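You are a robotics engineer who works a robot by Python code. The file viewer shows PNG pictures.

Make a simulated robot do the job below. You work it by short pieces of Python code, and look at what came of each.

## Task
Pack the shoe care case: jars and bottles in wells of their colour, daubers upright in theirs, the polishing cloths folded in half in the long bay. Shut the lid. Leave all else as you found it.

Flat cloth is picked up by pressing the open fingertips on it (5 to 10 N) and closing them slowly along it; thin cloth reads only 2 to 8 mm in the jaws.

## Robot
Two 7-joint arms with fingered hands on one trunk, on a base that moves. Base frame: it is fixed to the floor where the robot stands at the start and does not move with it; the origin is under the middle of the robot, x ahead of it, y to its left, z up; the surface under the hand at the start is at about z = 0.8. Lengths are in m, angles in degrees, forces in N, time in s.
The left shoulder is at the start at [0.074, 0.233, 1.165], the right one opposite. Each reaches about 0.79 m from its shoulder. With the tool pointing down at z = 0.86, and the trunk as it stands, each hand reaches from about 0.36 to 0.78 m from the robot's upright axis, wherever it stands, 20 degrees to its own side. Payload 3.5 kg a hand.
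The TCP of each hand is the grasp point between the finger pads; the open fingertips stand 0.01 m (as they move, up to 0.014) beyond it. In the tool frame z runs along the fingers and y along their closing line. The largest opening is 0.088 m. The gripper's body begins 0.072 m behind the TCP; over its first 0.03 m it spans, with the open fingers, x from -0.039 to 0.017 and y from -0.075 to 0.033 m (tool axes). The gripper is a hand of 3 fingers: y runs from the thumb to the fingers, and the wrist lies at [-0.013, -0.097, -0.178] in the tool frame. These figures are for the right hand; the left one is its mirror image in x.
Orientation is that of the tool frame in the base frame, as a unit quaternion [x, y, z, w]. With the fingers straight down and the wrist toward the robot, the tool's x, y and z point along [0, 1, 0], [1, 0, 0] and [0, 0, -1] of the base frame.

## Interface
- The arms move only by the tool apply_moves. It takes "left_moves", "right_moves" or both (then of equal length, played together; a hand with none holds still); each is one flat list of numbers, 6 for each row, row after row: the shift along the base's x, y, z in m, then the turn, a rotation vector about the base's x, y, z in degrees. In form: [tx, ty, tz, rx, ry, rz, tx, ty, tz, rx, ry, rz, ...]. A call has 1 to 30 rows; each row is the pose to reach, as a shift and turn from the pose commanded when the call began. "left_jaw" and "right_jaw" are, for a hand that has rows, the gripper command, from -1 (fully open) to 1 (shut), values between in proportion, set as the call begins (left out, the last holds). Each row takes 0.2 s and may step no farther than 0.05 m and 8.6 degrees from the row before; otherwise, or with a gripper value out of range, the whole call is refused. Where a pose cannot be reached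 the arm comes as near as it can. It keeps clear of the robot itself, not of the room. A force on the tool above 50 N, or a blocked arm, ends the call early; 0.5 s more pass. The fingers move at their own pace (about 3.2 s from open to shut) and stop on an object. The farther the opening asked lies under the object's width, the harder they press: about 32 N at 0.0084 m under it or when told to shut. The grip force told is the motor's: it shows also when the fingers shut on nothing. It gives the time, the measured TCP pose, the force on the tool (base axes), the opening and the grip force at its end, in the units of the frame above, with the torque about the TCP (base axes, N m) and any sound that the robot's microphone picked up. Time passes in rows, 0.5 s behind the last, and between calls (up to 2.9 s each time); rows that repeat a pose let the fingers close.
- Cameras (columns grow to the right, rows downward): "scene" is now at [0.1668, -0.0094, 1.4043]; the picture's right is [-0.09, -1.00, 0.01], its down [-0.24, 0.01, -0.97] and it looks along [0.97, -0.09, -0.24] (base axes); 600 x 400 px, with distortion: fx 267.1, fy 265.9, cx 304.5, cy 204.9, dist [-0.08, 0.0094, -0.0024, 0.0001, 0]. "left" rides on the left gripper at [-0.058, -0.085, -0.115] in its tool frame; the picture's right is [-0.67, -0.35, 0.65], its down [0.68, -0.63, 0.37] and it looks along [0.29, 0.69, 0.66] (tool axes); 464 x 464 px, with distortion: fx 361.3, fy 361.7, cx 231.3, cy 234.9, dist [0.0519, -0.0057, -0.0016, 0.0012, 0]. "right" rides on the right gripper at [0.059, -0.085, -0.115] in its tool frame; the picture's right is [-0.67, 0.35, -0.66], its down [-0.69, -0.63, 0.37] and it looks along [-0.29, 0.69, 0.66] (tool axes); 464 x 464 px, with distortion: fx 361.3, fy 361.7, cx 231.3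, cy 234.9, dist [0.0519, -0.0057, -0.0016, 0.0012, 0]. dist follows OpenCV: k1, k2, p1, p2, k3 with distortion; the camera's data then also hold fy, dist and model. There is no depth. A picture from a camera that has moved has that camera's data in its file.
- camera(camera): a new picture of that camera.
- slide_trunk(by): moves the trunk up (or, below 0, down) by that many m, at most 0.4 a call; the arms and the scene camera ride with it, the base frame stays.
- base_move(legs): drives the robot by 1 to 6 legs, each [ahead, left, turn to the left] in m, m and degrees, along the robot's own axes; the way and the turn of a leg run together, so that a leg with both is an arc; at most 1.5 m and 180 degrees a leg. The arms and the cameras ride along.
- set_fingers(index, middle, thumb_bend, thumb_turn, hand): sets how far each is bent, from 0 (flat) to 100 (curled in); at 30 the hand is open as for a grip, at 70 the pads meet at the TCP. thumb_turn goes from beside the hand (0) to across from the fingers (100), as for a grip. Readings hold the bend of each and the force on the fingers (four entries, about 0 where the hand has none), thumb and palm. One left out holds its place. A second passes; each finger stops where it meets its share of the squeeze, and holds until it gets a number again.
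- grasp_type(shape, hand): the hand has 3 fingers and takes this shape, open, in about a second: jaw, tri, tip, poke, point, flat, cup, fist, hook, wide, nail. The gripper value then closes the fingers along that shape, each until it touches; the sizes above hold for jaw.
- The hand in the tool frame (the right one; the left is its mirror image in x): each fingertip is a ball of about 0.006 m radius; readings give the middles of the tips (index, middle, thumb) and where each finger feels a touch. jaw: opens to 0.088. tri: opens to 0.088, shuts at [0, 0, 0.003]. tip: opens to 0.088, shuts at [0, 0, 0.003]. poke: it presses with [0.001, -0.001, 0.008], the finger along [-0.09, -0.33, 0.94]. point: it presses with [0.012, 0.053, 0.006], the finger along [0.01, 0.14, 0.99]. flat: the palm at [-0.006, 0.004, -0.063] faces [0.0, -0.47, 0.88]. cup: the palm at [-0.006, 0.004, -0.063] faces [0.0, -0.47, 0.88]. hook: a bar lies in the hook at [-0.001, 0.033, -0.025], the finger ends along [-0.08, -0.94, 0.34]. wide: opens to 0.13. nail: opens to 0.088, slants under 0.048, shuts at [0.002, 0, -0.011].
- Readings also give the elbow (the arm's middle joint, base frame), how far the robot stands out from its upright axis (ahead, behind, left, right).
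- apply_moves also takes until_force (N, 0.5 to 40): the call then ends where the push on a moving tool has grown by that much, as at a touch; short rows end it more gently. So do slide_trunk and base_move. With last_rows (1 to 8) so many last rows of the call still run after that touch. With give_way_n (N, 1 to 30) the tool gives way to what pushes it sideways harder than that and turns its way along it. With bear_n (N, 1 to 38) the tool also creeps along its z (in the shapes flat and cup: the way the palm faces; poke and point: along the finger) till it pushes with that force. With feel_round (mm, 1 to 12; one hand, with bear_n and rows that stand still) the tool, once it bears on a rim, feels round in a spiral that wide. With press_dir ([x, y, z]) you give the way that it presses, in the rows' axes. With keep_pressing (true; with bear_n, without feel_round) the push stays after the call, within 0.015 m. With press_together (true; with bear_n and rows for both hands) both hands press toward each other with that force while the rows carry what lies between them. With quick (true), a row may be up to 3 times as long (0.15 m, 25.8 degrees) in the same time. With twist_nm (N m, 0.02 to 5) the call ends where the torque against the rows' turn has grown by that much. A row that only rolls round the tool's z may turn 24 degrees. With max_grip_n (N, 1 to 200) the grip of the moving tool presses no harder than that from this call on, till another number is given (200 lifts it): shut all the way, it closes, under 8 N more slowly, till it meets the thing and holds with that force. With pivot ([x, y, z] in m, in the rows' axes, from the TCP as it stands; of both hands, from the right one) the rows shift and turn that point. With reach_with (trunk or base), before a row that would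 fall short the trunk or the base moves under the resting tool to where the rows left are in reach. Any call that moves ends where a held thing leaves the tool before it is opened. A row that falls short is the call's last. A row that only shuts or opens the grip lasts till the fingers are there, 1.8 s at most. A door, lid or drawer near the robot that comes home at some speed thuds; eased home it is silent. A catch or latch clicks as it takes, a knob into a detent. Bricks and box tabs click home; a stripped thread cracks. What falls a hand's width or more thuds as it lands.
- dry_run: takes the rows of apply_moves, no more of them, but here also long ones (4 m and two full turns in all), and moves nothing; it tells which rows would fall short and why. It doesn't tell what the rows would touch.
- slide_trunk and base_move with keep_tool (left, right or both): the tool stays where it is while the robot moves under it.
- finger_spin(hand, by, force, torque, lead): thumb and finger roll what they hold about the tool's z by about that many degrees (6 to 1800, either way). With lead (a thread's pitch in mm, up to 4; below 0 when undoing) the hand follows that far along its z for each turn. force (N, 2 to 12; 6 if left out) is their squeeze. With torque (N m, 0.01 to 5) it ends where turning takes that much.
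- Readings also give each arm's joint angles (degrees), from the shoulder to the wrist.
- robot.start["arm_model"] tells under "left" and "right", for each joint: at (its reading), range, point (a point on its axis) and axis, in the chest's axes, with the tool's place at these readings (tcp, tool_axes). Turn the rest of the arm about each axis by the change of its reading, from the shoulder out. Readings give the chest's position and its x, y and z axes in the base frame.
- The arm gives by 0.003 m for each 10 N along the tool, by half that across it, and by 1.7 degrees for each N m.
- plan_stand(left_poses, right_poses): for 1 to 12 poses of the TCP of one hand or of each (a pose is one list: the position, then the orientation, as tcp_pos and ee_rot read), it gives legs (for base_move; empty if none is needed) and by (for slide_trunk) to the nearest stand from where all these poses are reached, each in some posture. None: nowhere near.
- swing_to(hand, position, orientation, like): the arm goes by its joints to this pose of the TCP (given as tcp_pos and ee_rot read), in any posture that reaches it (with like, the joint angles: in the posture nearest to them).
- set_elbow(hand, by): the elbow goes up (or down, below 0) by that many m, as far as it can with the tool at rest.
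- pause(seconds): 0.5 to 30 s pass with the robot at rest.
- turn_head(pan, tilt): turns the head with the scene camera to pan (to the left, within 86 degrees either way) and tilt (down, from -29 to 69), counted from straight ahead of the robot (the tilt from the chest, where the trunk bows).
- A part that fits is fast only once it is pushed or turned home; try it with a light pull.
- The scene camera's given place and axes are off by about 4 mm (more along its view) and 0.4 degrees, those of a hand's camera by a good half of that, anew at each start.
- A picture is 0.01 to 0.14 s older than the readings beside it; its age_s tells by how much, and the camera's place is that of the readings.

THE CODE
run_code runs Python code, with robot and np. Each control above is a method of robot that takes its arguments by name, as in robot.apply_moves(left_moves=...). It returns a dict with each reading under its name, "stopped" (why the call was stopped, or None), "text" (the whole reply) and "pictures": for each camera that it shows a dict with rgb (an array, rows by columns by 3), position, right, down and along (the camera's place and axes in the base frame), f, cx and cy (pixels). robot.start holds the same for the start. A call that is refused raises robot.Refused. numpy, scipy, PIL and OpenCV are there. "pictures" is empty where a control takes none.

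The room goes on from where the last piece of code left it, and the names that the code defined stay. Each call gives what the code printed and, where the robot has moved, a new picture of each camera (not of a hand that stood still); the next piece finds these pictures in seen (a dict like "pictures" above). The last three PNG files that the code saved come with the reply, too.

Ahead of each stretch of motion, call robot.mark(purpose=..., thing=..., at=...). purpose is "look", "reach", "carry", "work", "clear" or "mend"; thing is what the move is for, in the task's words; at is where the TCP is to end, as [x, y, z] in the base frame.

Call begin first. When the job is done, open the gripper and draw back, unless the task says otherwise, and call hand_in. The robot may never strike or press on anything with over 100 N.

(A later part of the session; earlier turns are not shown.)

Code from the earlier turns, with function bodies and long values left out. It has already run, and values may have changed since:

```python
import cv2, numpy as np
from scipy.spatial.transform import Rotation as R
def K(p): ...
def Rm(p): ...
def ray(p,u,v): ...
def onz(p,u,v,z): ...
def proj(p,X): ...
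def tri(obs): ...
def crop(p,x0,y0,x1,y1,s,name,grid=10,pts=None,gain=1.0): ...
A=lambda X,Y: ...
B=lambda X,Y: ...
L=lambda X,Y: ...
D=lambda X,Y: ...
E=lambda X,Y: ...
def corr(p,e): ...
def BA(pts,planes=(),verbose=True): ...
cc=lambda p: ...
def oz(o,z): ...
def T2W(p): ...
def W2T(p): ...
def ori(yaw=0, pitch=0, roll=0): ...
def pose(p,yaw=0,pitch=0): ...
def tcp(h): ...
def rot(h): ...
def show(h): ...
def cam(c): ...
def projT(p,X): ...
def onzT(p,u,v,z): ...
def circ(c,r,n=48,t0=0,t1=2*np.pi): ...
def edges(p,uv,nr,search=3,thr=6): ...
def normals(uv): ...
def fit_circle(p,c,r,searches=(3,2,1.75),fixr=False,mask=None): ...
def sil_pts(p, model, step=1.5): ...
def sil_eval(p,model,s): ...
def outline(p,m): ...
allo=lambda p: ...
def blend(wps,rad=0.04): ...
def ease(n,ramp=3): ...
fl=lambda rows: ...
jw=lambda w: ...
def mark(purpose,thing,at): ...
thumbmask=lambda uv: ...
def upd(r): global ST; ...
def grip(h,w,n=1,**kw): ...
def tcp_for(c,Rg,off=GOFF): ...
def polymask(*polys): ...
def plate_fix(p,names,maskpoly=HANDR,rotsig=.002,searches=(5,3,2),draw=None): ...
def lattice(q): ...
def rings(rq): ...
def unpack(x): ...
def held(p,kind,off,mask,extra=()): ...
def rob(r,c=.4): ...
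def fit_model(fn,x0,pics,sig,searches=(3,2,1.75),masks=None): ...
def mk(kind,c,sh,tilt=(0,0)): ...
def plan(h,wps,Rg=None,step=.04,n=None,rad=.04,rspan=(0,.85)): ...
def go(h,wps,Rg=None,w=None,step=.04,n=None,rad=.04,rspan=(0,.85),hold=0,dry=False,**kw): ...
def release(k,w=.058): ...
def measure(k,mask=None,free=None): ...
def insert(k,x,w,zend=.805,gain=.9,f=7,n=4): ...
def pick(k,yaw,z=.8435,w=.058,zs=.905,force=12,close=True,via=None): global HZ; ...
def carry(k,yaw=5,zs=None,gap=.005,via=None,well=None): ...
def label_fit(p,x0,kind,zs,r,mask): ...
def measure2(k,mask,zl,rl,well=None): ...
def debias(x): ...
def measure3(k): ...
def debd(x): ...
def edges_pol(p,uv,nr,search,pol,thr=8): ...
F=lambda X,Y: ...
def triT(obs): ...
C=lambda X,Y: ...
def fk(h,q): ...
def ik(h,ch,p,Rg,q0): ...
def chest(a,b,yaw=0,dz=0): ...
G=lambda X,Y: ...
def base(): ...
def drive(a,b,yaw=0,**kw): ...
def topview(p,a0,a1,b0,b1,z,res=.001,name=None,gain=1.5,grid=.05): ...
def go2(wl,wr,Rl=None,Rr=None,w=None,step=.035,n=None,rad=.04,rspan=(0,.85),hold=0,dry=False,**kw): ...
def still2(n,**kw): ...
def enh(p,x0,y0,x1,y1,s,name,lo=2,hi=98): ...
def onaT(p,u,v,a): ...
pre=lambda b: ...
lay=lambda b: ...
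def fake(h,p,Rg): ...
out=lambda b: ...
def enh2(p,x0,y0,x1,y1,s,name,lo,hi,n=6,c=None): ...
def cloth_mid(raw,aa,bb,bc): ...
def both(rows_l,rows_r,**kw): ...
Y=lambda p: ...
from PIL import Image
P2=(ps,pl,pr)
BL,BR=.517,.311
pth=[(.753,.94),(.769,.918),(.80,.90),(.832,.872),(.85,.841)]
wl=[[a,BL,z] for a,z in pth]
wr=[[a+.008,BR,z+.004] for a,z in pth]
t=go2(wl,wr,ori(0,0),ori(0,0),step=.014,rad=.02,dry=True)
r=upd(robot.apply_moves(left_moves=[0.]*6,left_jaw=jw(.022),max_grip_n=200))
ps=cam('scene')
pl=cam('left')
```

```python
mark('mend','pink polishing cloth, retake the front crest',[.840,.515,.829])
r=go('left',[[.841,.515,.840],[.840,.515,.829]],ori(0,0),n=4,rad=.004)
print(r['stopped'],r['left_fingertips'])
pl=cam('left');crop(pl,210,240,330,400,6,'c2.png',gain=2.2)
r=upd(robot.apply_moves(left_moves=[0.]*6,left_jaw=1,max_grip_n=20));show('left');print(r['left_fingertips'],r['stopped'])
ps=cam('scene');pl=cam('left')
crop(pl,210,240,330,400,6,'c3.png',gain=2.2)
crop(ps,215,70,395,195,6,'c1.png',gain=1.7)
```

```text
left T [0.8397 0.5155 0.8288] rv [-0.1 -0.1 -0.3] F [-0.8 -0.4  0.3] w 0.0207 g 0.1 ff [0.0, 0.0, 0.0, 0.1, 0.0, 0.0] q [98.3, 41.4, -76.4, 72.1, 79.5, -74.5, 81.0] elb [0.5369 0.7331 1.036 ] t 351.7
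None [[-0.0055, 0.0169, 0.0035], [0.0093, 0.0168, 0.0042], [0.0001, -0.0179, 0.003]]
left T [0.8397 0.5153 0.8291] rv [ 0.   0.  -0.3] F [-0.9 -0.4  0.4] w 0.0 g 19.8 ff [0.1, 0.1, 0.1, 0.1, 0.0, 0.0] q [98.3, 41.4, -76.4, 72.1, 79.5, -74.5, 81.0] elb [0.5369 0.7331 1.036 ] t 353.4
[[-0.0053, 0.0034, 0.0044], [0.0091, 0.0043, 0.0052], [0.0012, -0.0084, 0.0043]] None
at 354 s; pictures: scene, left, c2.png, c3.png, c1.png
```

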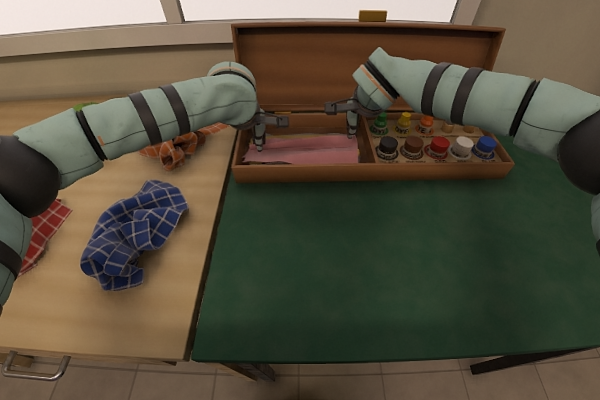

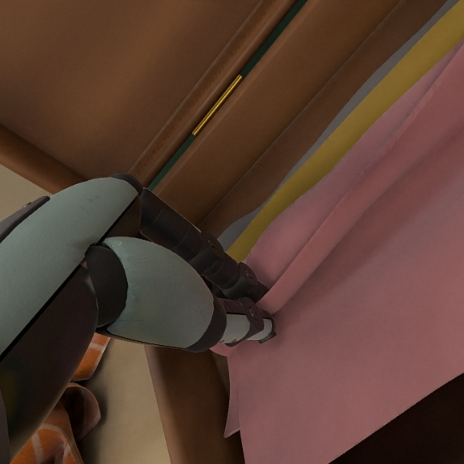

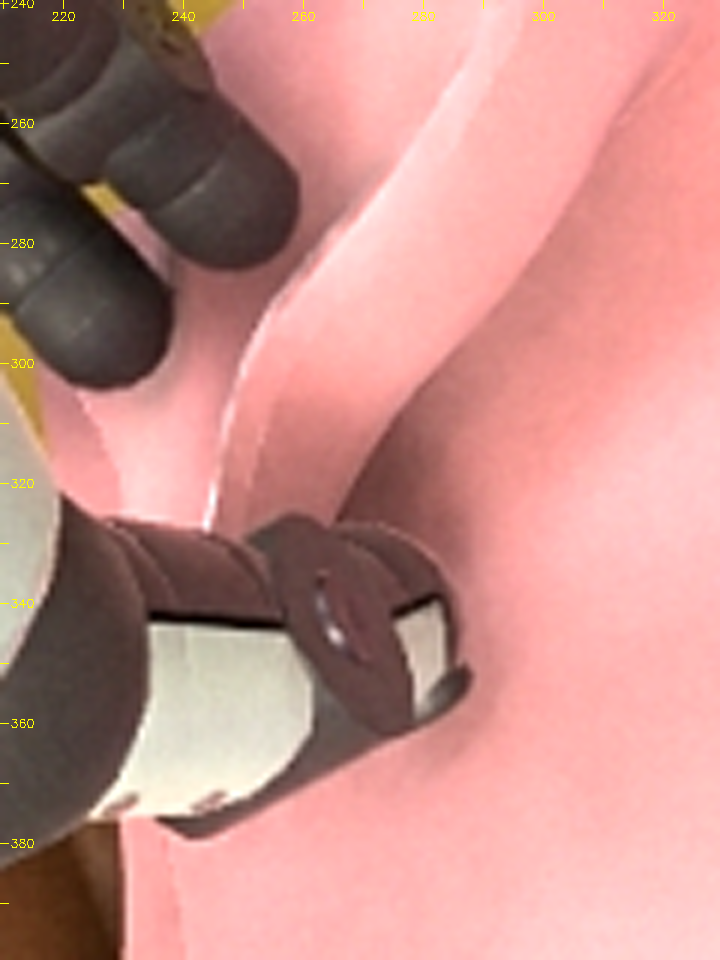

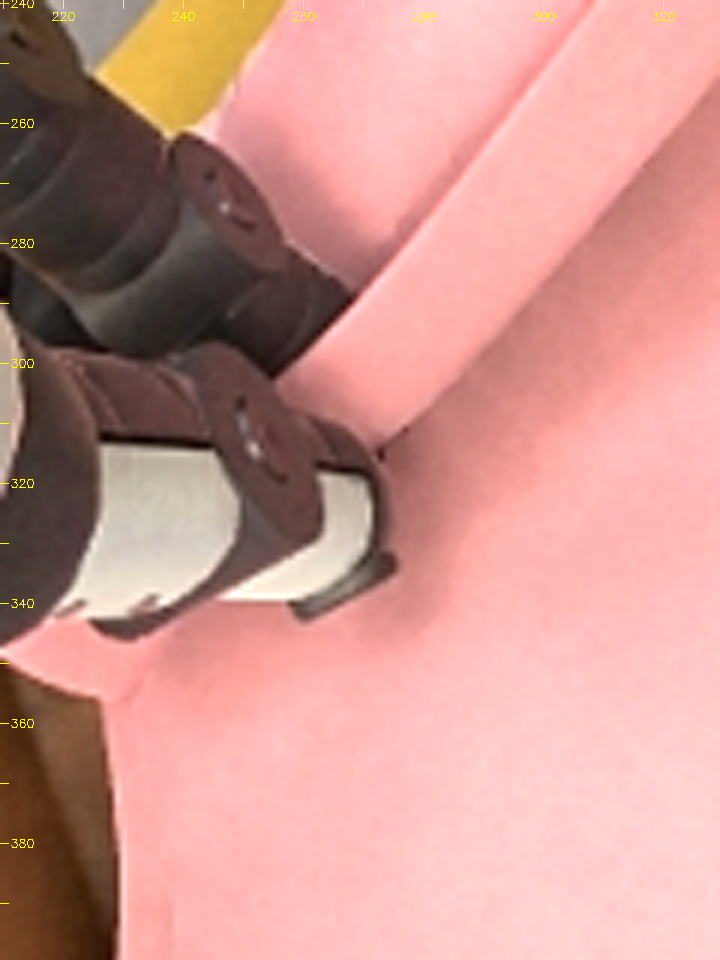

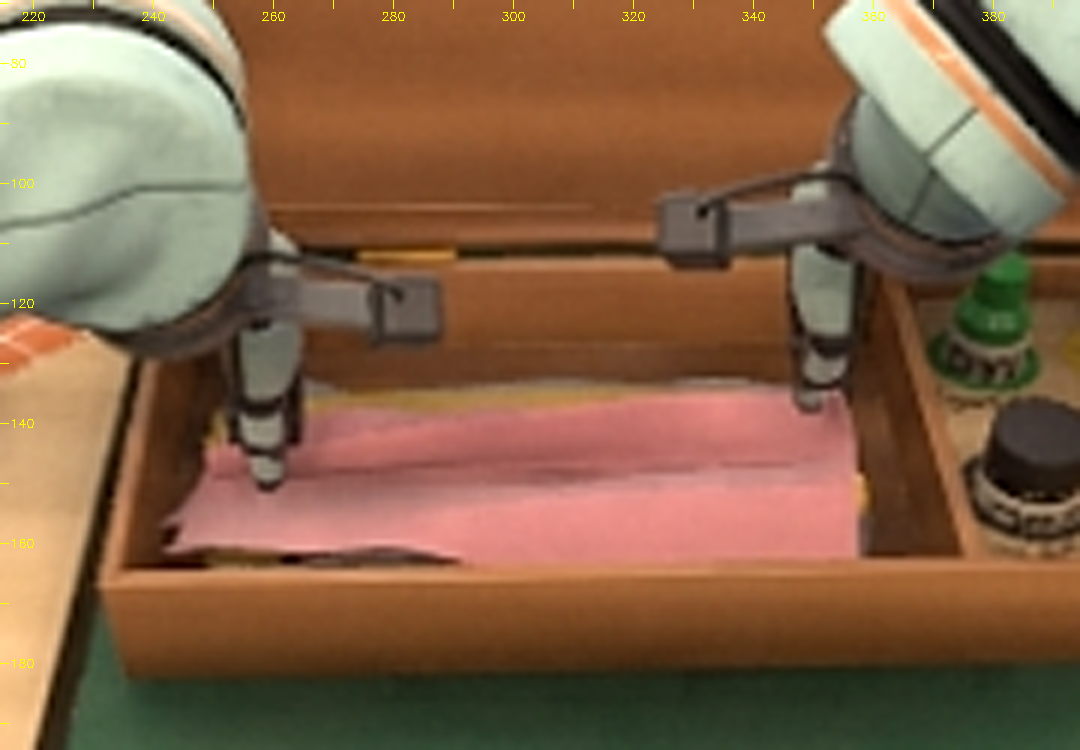

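```python
wl=[[.841,.515,.858],[.858,.515,.866]];wr=[[.866,.311,.856],[.880,.311,.860]]
mark('mend','pink polishing cloth, draw the fold to the rear',[.878,.515,.838])
r=go2(wl,wr,ori(0,0),ori(0,0),step=.009,rad=.012)
print(r['stopped'])
ps=cam('scene');pl=cam('left');pr=cam('right')
topview(pl,.73,.95,.37,.58,.825,res=.0003,name='tl.png',grid=.02,gain=1.9)
crop(ps,215,70,395,195,6,'c1.png',gain=1.7)
```

```text
left T [0.8583 0.5147 0.8664] rv [0.  0.  0.1] F [-0.2 -0.6  0. ] w 0.0 g 20.1 ff [0.0, 0.0, 0.0, 0.0, 0.0, 0.0] q [101.7, 39.4, -74.2, 65.3, 84.0, -77.0, 76.0] elb [0.5404 0.7184 1.052 ] t 355.7
right T [0.88   0.3116 0.86  ] rv [ 0.1  0.1 -0. ] F [-3.9 -0.1  0.4] w 0.0012 g 20.0 ff [0.0, 0.0, 0.1, 0.0, 0.0, 0.0] q [107.6, 38.2, -87.9, 57.0, -123.4, 65.5, -147.0] elb [0.5421 0.1363 1.074 ] t 355.7
None
at 356 s; pictures: scene, right, left, tl.png, c1.png
```

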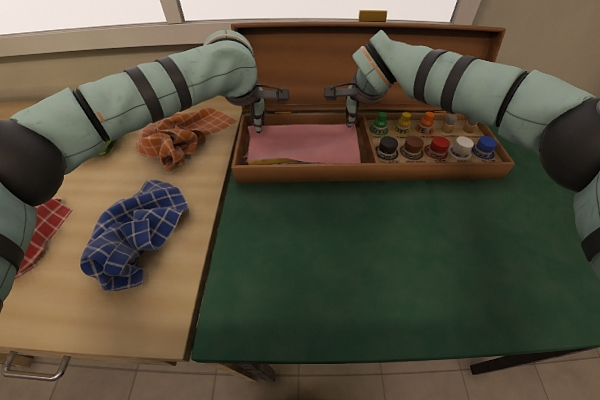

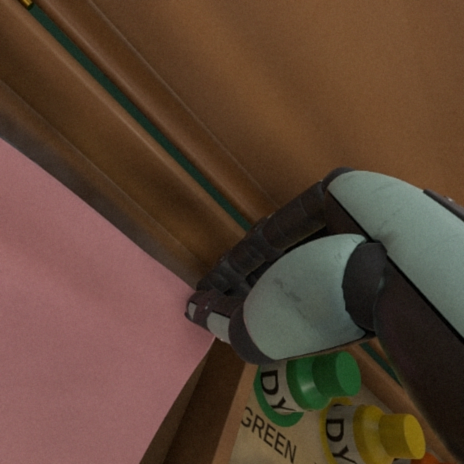

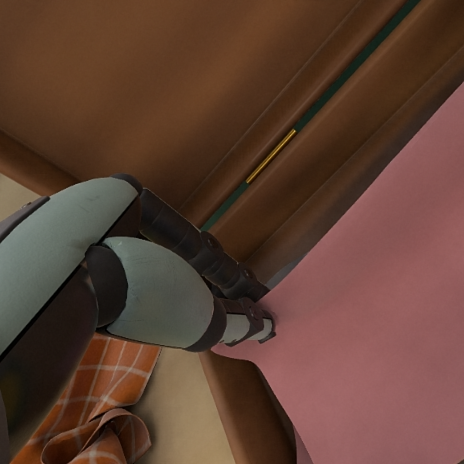

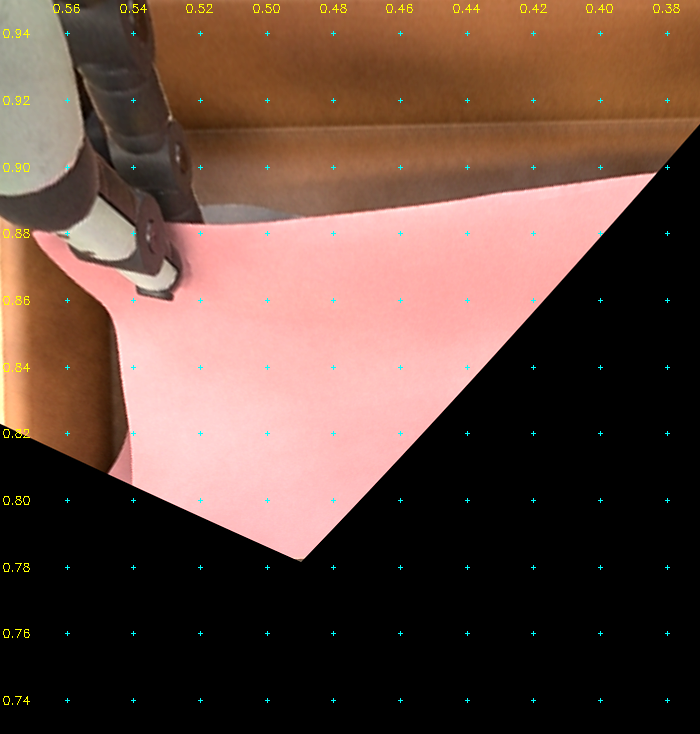

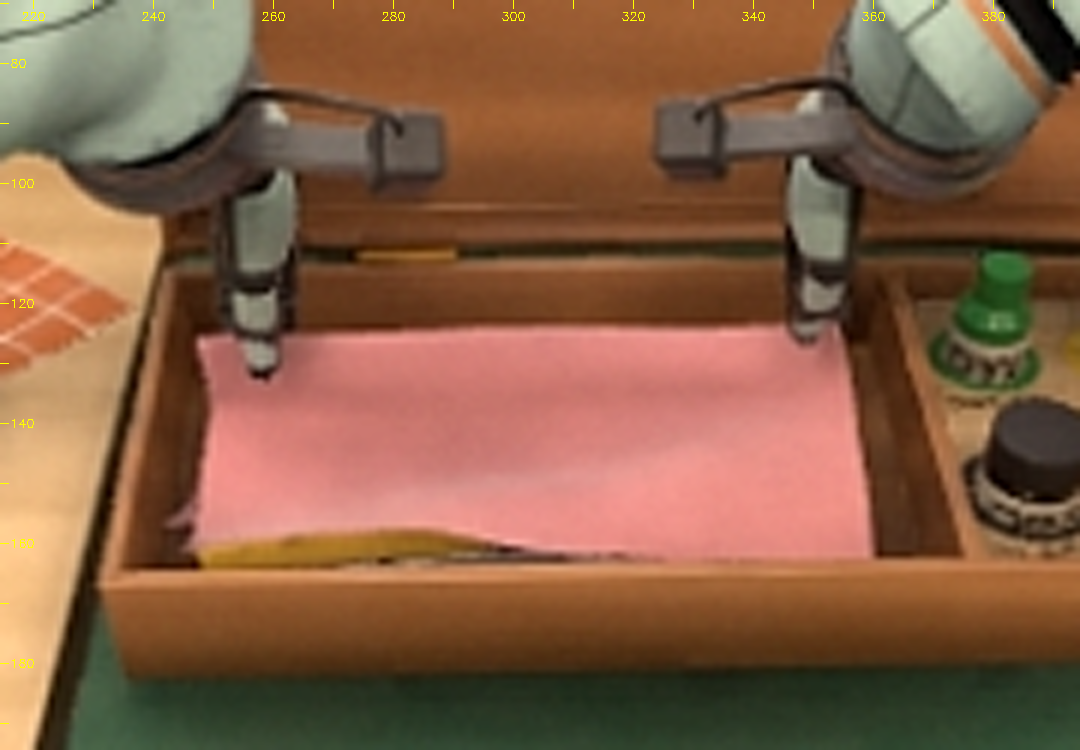

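```python
wl=[[.877,.515,.858],[.886,.515,.841]];wr=[[.893,.311,.855],[.899,.311,.842]]
mark('carry','pink polishing cloth into the long bay',wr[-1])
r=go2(wl,wr,ori(0,0),ori(0,0),step=.009,rad=.012)
print(r['stopped'])
ps=cam('scene');pl=cam('left');pr=cam('right')
topview(pl,.73,.95,.37,.58,.825,res=.0003,name='tl.png',grid=.02,gain=1.9)
crop(ps,215,70,395,195,6,'c1.png',gain=1.7)
```

```text
left T [0.8864 0.515  0.8403] rv [0.2 0.  0.1] F [ 0.2 -0.7  0.3] w 0.0 g 20.2 ff [0.0, 0.0, 0.1, 0.0, 0.0, 0.0] q [100.2, 32.9, -73.5, 51.8, 82.2, -71.0, 67.2] elb [0.5456 0.6882 1.034 ] t 358.2
right T [0.8991 0.3101 0.8416] rv [ 0.1  0.1 -0. ] F [-0.2  0.8  1.6] w 0.0012 g 20.3 ff [0.1, 0.0, 0.0, 0.0, 0.1, 0.0] q [105.5, 33.1, -86.9, 46.4, -120.8, 62.5, -152.3] elb [0.5462 0.1593 1.056 ] t 358.2
None
at 358 s; pictures: scene, right, left, tl.png, c1.png
```

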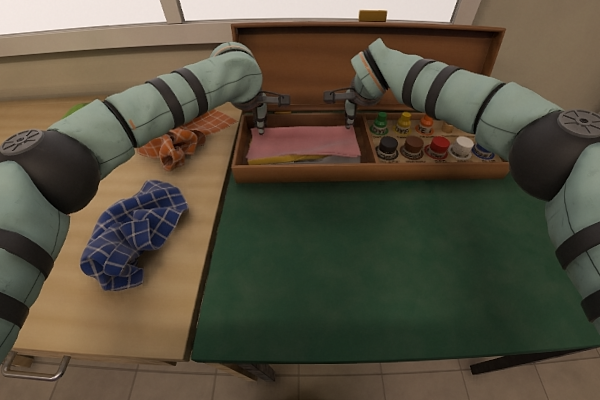

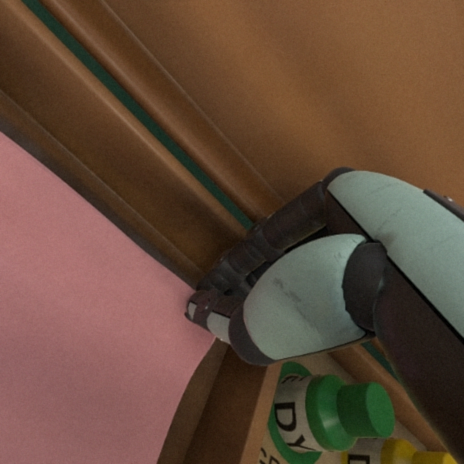

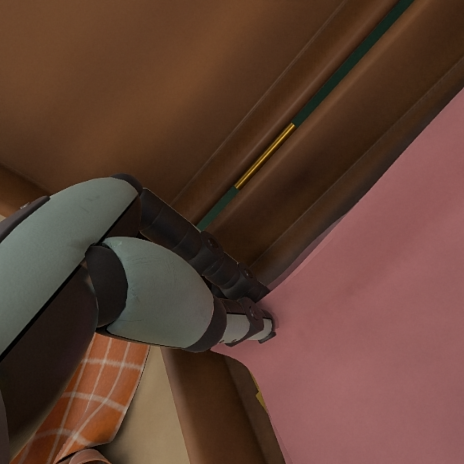

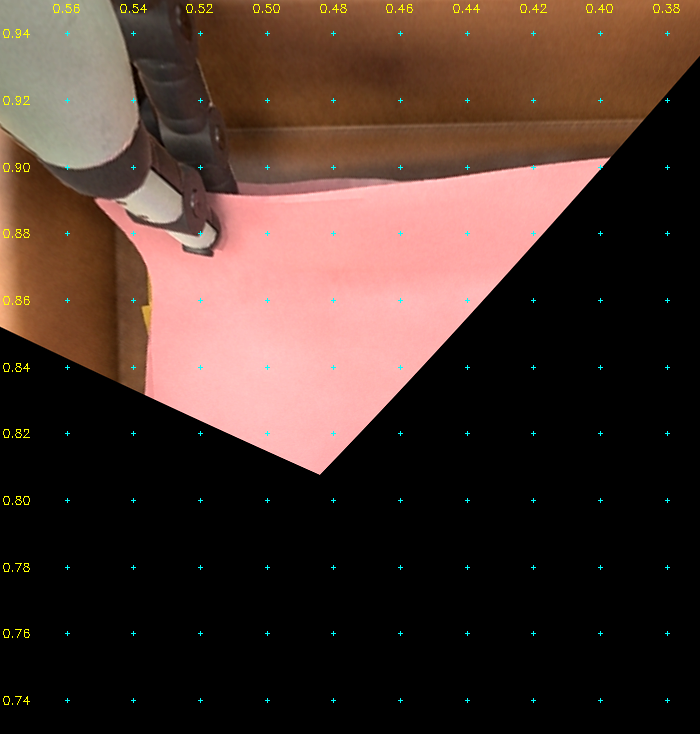

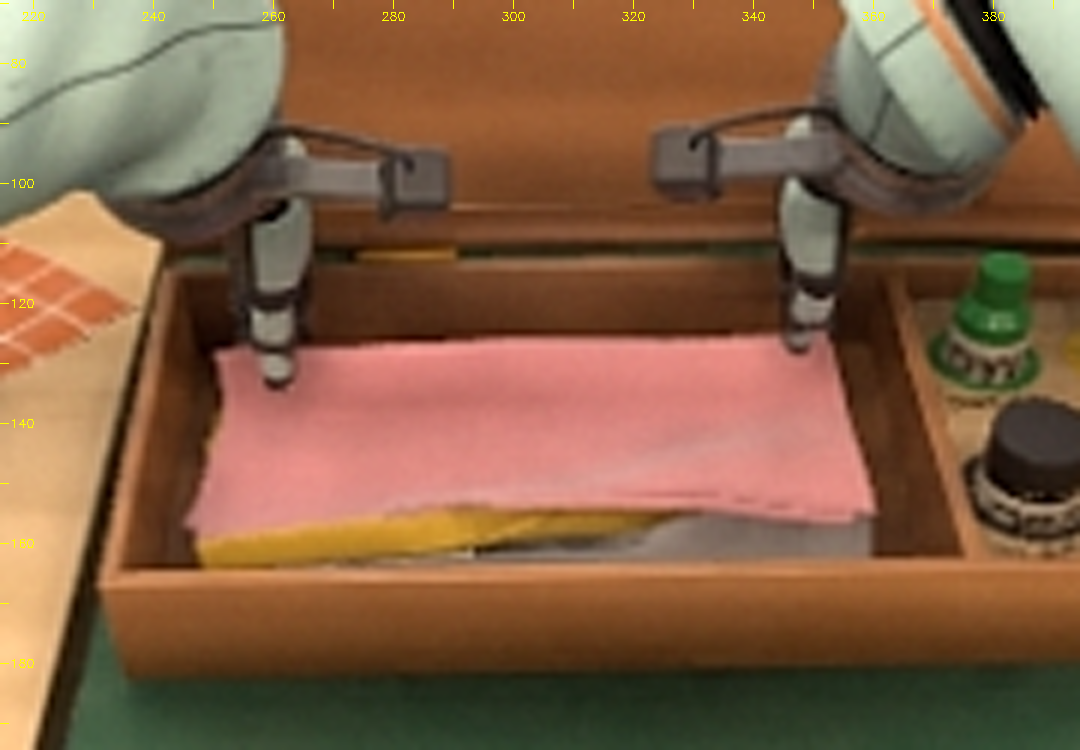

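```python
s2,l2,r2=P2
crop(r2,370,10,464,125,9,'c1.png',gain=1.2)
crop(ps,345,2,400,40,16,'c2.png',gain=1.4)
crop(l2,20,40,130,140,9,'c3.png',gain=2.0)
```

```text
at 358 s; pictures: c1.png, c2.png, c3.png
```

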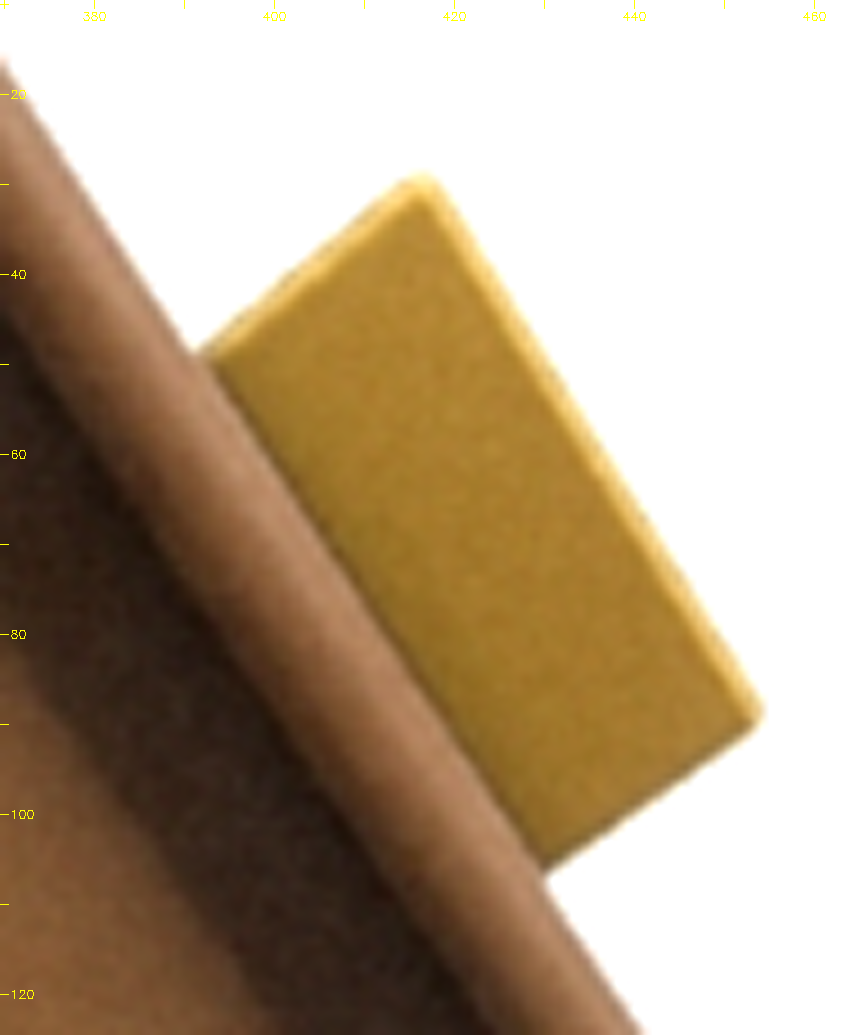

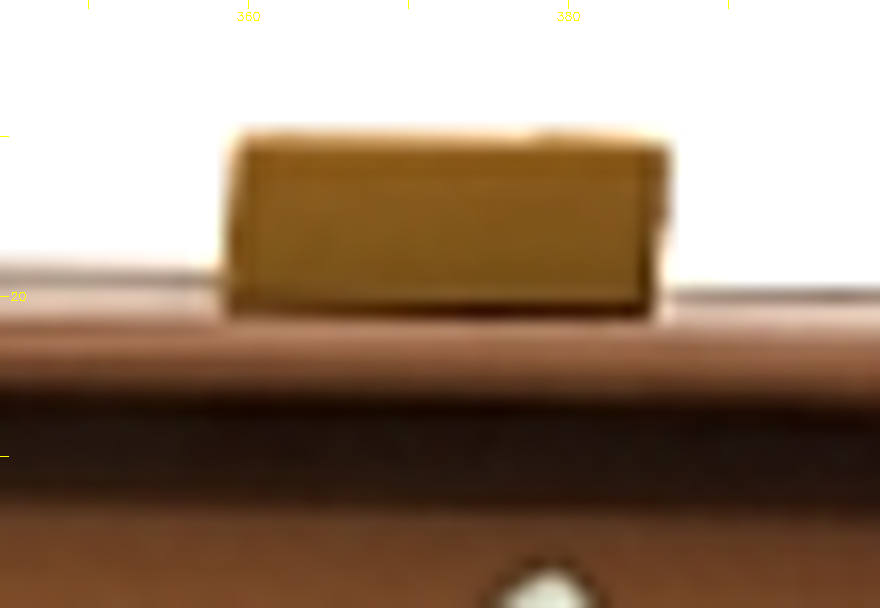

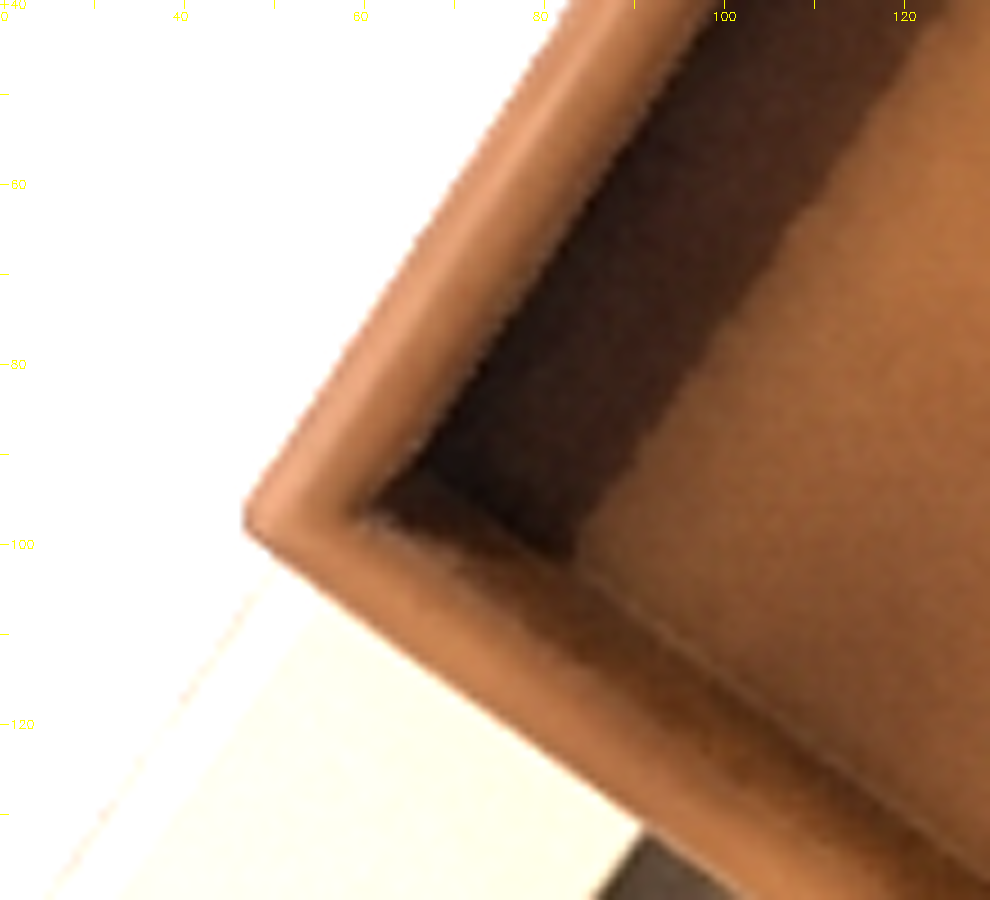

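```python
print('tab TL',triT([(ps,359.3,10.0),(r2,416.5,29.5)]))
print('tab TR',triT([(ps,386.2,10.4),(r2,454,89)]))
print('tab BL',triT([(ps,358.5,21),(r2,393,50)]))
print('tab BR',triT([(ps,385.5,21.3),(r2,430,106)]))
# hinge pin (left one) from left cam now, l2, and right cam r2
print('pin L end',triT([(pl,237,187),(l2,272,167),(r2,62,37)]))
print('pin R end',triT([(pl,294,125),(l2,301,137),(r2,102,78)]))
print('lid corner',triT([(l2,49,97),(ps,232.5,25)]))
for pit in (-10,0,10,20,30,45):
    P=[float(x) for x in T2W([1.015,.268,1.035])]+[float(x) for x in R.from_matrix(ori(0,pit)).as_quat()]
    r=robot.plan_stand(right_poses=[P]);print(pit,r.get('legs'),r.get('by'),r['text'][:200].replace('\n',' | '))
```

```text
tab TL (array([1.0175, 0.3004, 1.0482]), [array([ 0., -0.]), array([ 0., -0.])])
tab TR (array([1.0178, 0.2428, 1.0488]), [array([0.1, 0. ]), array([ 0.1, -0.2])])
tab BL (array([1.0032, 0.3016, 1.0311]), [array([ 0.1, -0. ]), array([ 0. , -0.1])])
tab BR (array([1.0137, 0.2416, 1.0294]), [array([-0.2, -0.2]), array([-0.1,  0.8])])
pin L end (array([0.9382, 0.4889, 0.8468]), [array([-3.5, -2.1]), array([-0.3, -0.2]), array([-1.3,  2.5])])
pin R end (array([0.9449, 0.4494, 0.8415]), [array([-3.2, -1.6]), array([-0.4, -0.9]), array([-1.7,  2.3])])
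lid corner (array([0.9917, 0.5687, 1.0264]), [array([-0.3, -1.3]), array([-0.3,  0.3])])
-10 [[0.15, -0.15, 0.0], [0.0, 0.0, 30.0]] 0.0 legs: [[0.15, -0.15, 0.0], [0.0, 0.0, 30.0]] | by: 0.0
0 [[0.15, -0.15, 0.0], [0.0, 0.0, 30.0]] 0.0 legs: [[0.15, -0.15, 0.0], [0.0, 0.0, 30.0]] | by: 0.0
10 [[0.15, -0.15, 0.0], [0.0, 0.0, 30.0]] 0.0 legs: [[0.15, -0.15, 0.0], [0.0, 0.0, 30.0]] | by: 0.0
20 [[0.075, 0.0, 0.0], [0.0, 0.0, 30.0]] 0.0 legs: [[0.075, 0.0, 0.0], [0.0, 0.0, 30.0]] | by: 0.0
30 [[0.075, 0.0, 0.0], [0.0, 0.0, 15.0]] 0.0 legs: [[0.075, 0.0, 0.0], [0.0, 0.0, 15.0]] | by: 0.0
45 [[0.075, 0.0, 0.0], [0.0, 0.0, 15.0]] 0.0 legs: [[0.075, 0.0, 0.0], [0.0, 0.0, 15.0]] | by: 0.0
at 358 s; pictures: scene
```

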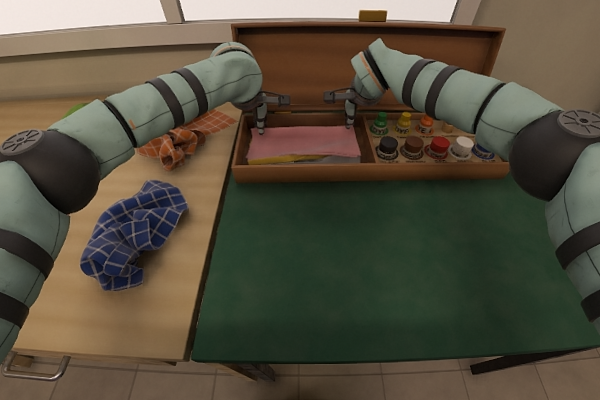

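```python
wl=[[.886,.515,.885],[.80,.52,.95],[.66,.53,.97]];wr=[[.899,.31,.885],[.83,.31,.96],[.68,.28,1.0]]
t=go2(wl,wr,ori(0,0),ori(0,0),step=.035,rad=.03,dry=True);print(t[:60])
if 'every row' in t:
    mark('clear','pink polishing cloth',wr[-1])
    r=still2(1,left_jaw=jw(.016),right_jaw=jw(.016),max_grip_n=200)
    if r['left_gripper_width']>.011 and r['right_gripper_width']>.011:
        r=go2(wl,wr,ori(0,0),ori(0,0),step=.032,rad=.03)
        print(r['stopped'])
        ps=cam('scene');pl=cam('left');pr=cam('right')
        topview(pr,.73,.95,.25,.58,.828,res=.0003,name='tr.png',grid=.02);topview(pl,.73,.95,.25,.58,.828,res=.0003,name='tl.png',grid=.02,gain=1.9)
        crop(ps,215,70,395,195,6,'c1.png',gain=1.7)
        P3=(ps,pl,pr)
```

```text
every row is in reach
left fingertips at the last pose, as n
left T [0.8864 0.5148 0.8402] rv [0.2 0.  0.1] F [ 0.2 -0.7  0.3] w 0.0168 g 0.1 ff [0.0, 0.1, 0.1, 0.0, 0.0, 0.0] q [100.2, 32.9, -73.5, 51.8, 82.2, -71.1, 67.2] elb [0.5456 0.6882 1.034 ] t 359.5
right T [0.8985 0.3103 0.8417] rv [ 0.1  0.1 -0. ] F [0.3 1.5 0. ] w 0.0175 g 0.1 ff [0.1, 0.1, 0.0, 0.0, 0.0, 0.0] q [105.6, 33.2, -87.0, 46.8, -121.0, 62.5, -152.0] elb [0.5465 0.1584 1.056 ] t 359.5
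[[-0.0049, 0.0141, 0.0035], [0.0091, 0.0137, 0.0028], [0.0003, -0.0149, 0.0015]] [[0.005, 0.0146, 0.0026], [-0.0084, 0.0137, 0.0034], [0.0, -0.0147, 0.0014]]
left T [0.6597 0.531  0.9704] rv [-0.1 -0.1  0.1] F [ 0.8 -0.9  0. ] w 0.0168 g 0.0 ff [0.0, 0.1, 0.0, 0.1, 0.0, 0.1] q [115.3, 65.6, -75.2, 119.5, 103.9, -100.1, 112.9] elb [0.478  0.8197 1.144 ] t 363.2
right T [0.6804 0.2796 1.0003] rv [ 0.1  0.1 -0. ] F [-1.2  0.1 -1. ] w 0.0175 g 0.1 ff [0.1, 0.0, 0.0, 0.0, 0.0, 0.0] q [126.7, 70.9, -86.9, 114.5, -126.0, 89.6, -132.0] elb [0.4503 0.01   1.182 ] t 363.2
None
at 363 s; pictures: scene, right, left, tr.png, tl.png, c1.png
```

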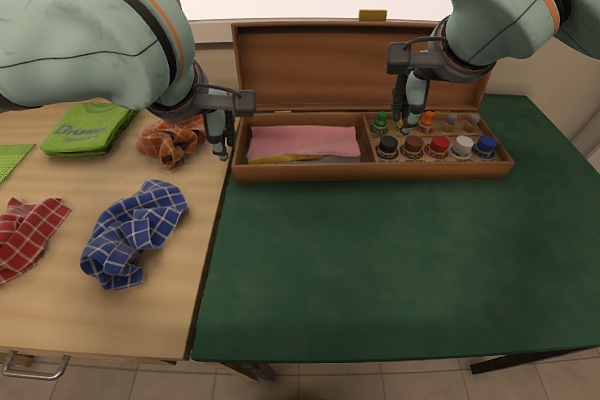

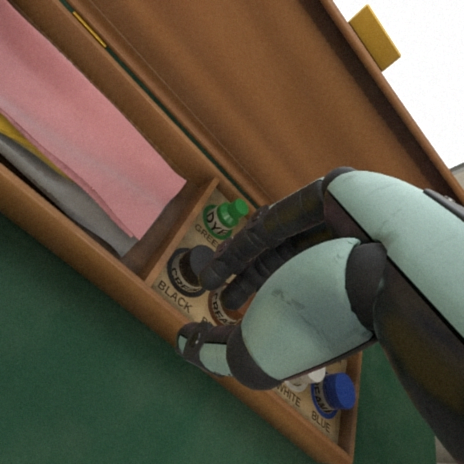

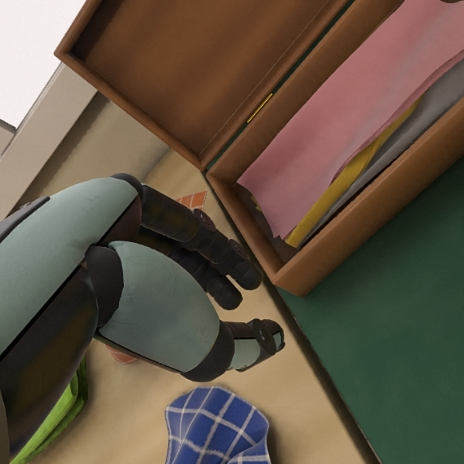

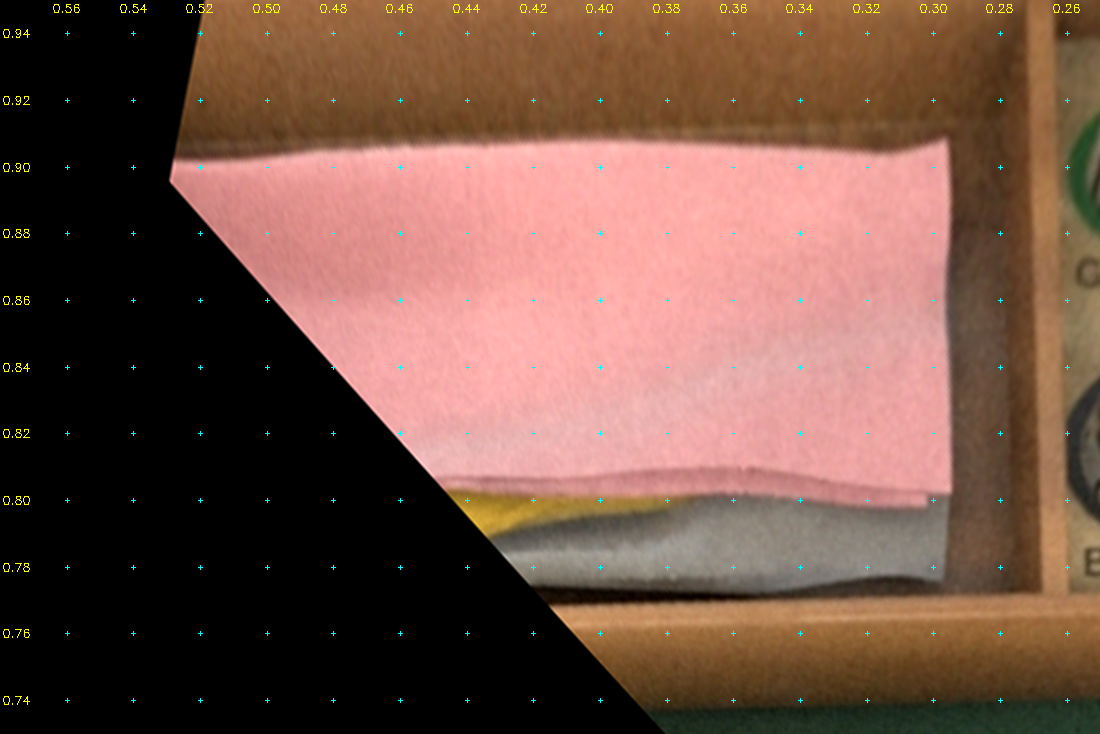

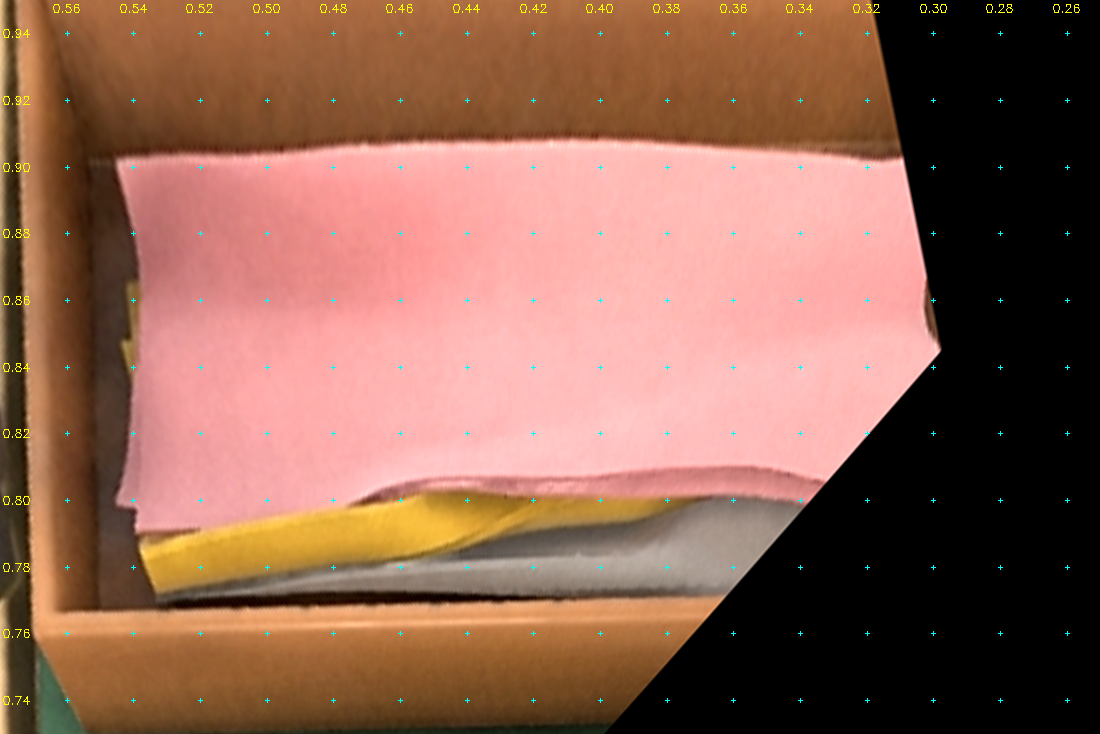

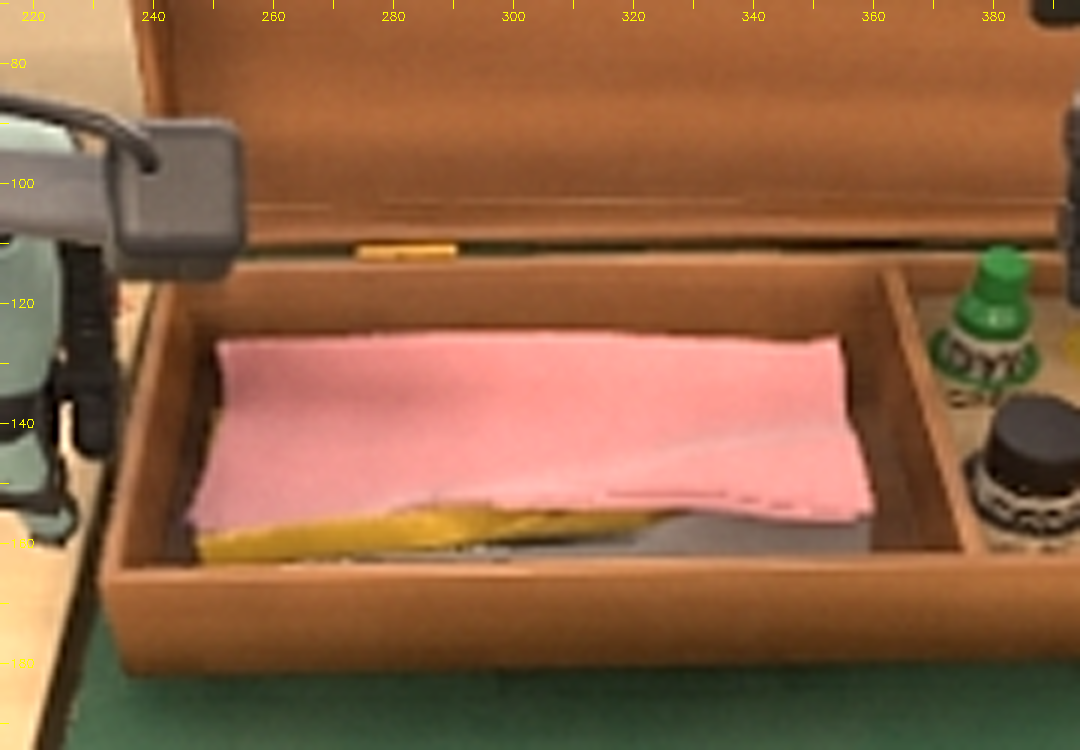

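```python
crop(pr,60,150,210,275,7,'c1.png',gain=1.7)
crop(pl,300,0,464,200,5,'c2.png',gain=2.0)
crop(ps,280,120,370,170,12,'c3.png',gain=1.7)
print('pink FR upper',triT([(ps,360.3,154.5),(pr,139,240)]))
print('pink FR lower',triT([(ps,357.5,156.5),(pr,130,237)]))
print('pink BR',triT([(ps,354.3,125.8),(pr,187,180)]))
print('pink BL',triT([(ps,250.5,126),(pl,237,180)]))
```

```text
pink FR upper (array([0.7983, 0.2954, 0.8333]), [array([0., 0.]), array([-0.,  0.])])
pink FR lower (array([0.7956, 0.3023, 0.8304]), [array([-0.4, -0.2]), array([0.4, 0.9])])
pink BR (array([0.9041, 0.2959, 0.8325]), [array([-0.2, -0.1]), array([0.1, 0.5])])
pink BL (array([0.8314, 0.5287, 0.8832]), [array([ 0.3, -0.1]), array([-0.3,  0.8])])
at 363 s; pictures: c1.png, c2.png, c3.png
```

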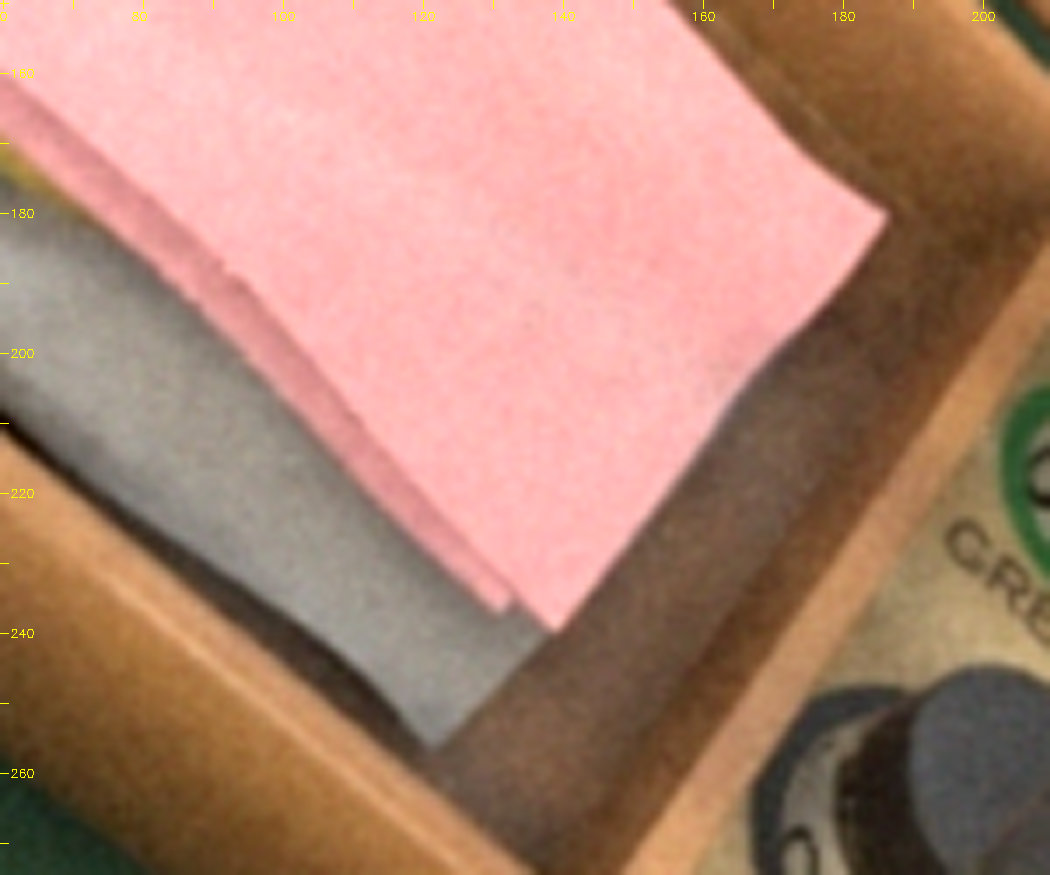

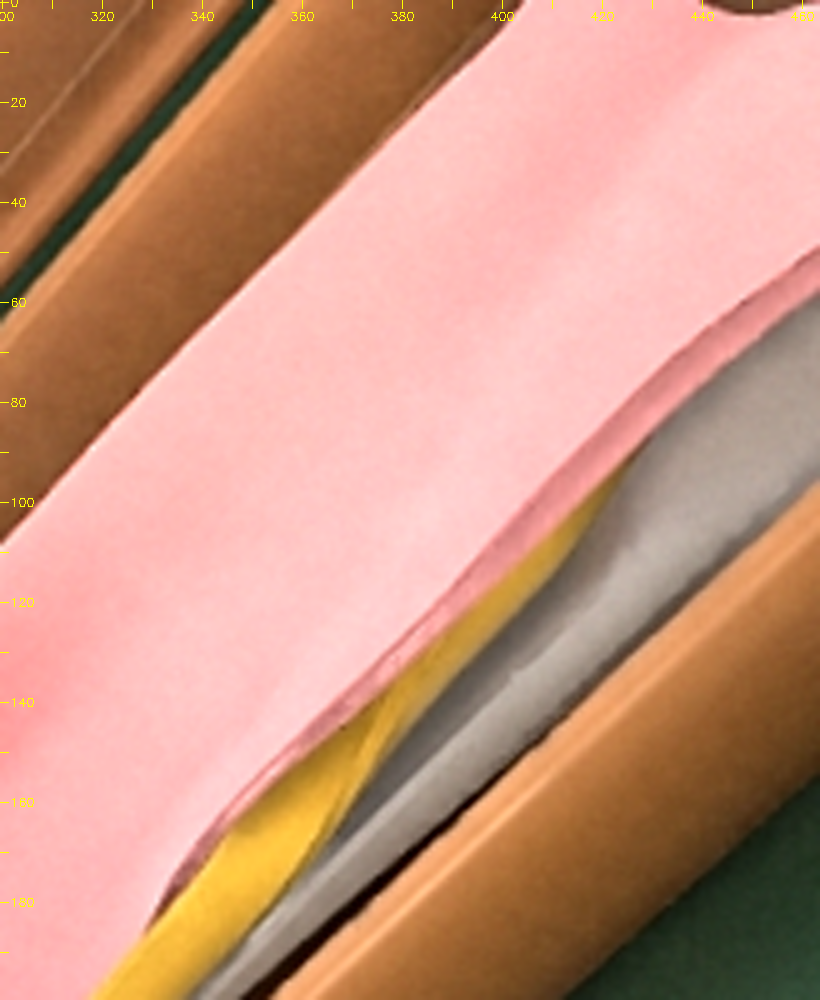

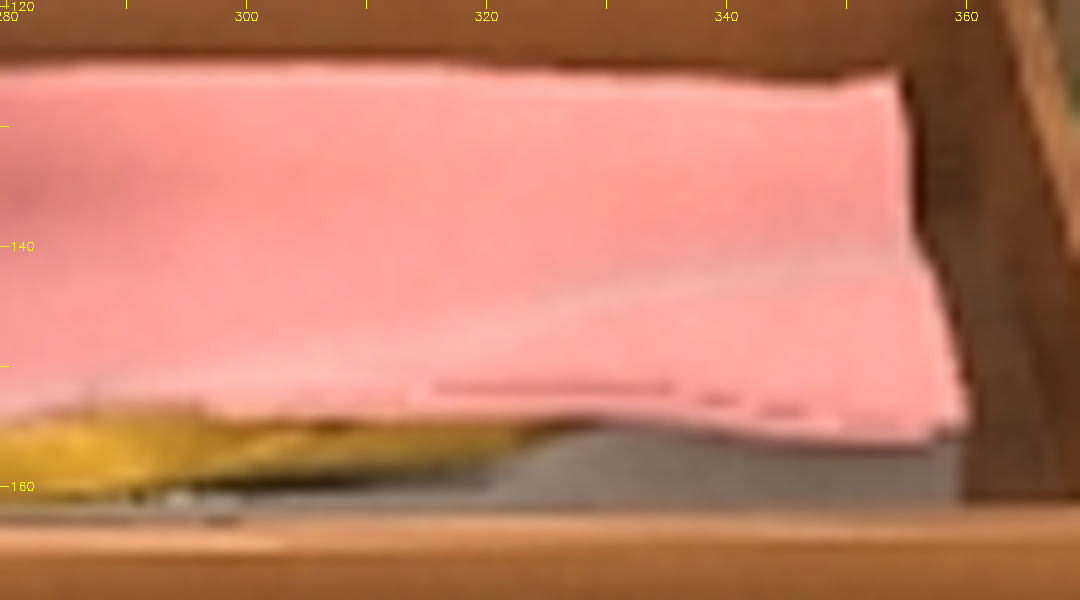

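```python
s3,l3,r3=P3
crop(r3,330,0,420,85,11,'c1.png',gain=1.3)
def mosaic(items,name,s=8,gain=2):
    ims=[]
    for p,u,v in items:
        x0=int(np.clip(u-35,0,p['rgb'].shape[1]-70));y0=int(np.clip(v-35,0,p['rgb'].shape[0]-70))
        crop(p,x0,y0,x0+70,y0+70,s,'tmp.png',gain=gain);ims.append(np.array(Image.open('tmp.png')))
    rows=[np.concatenate(ims[i:i+2],1) for i in range(0,len(ims),2)]
    Image.fromarray(np.concatenate(rows,0)).save(name)
mosaic([(l3,260,108),(r3,90,30),(l2,287,152),(r2,82,57)],'c2.png')
```

```text
at 363 s; pictures: c1.png, tmp.png, c2.png
```

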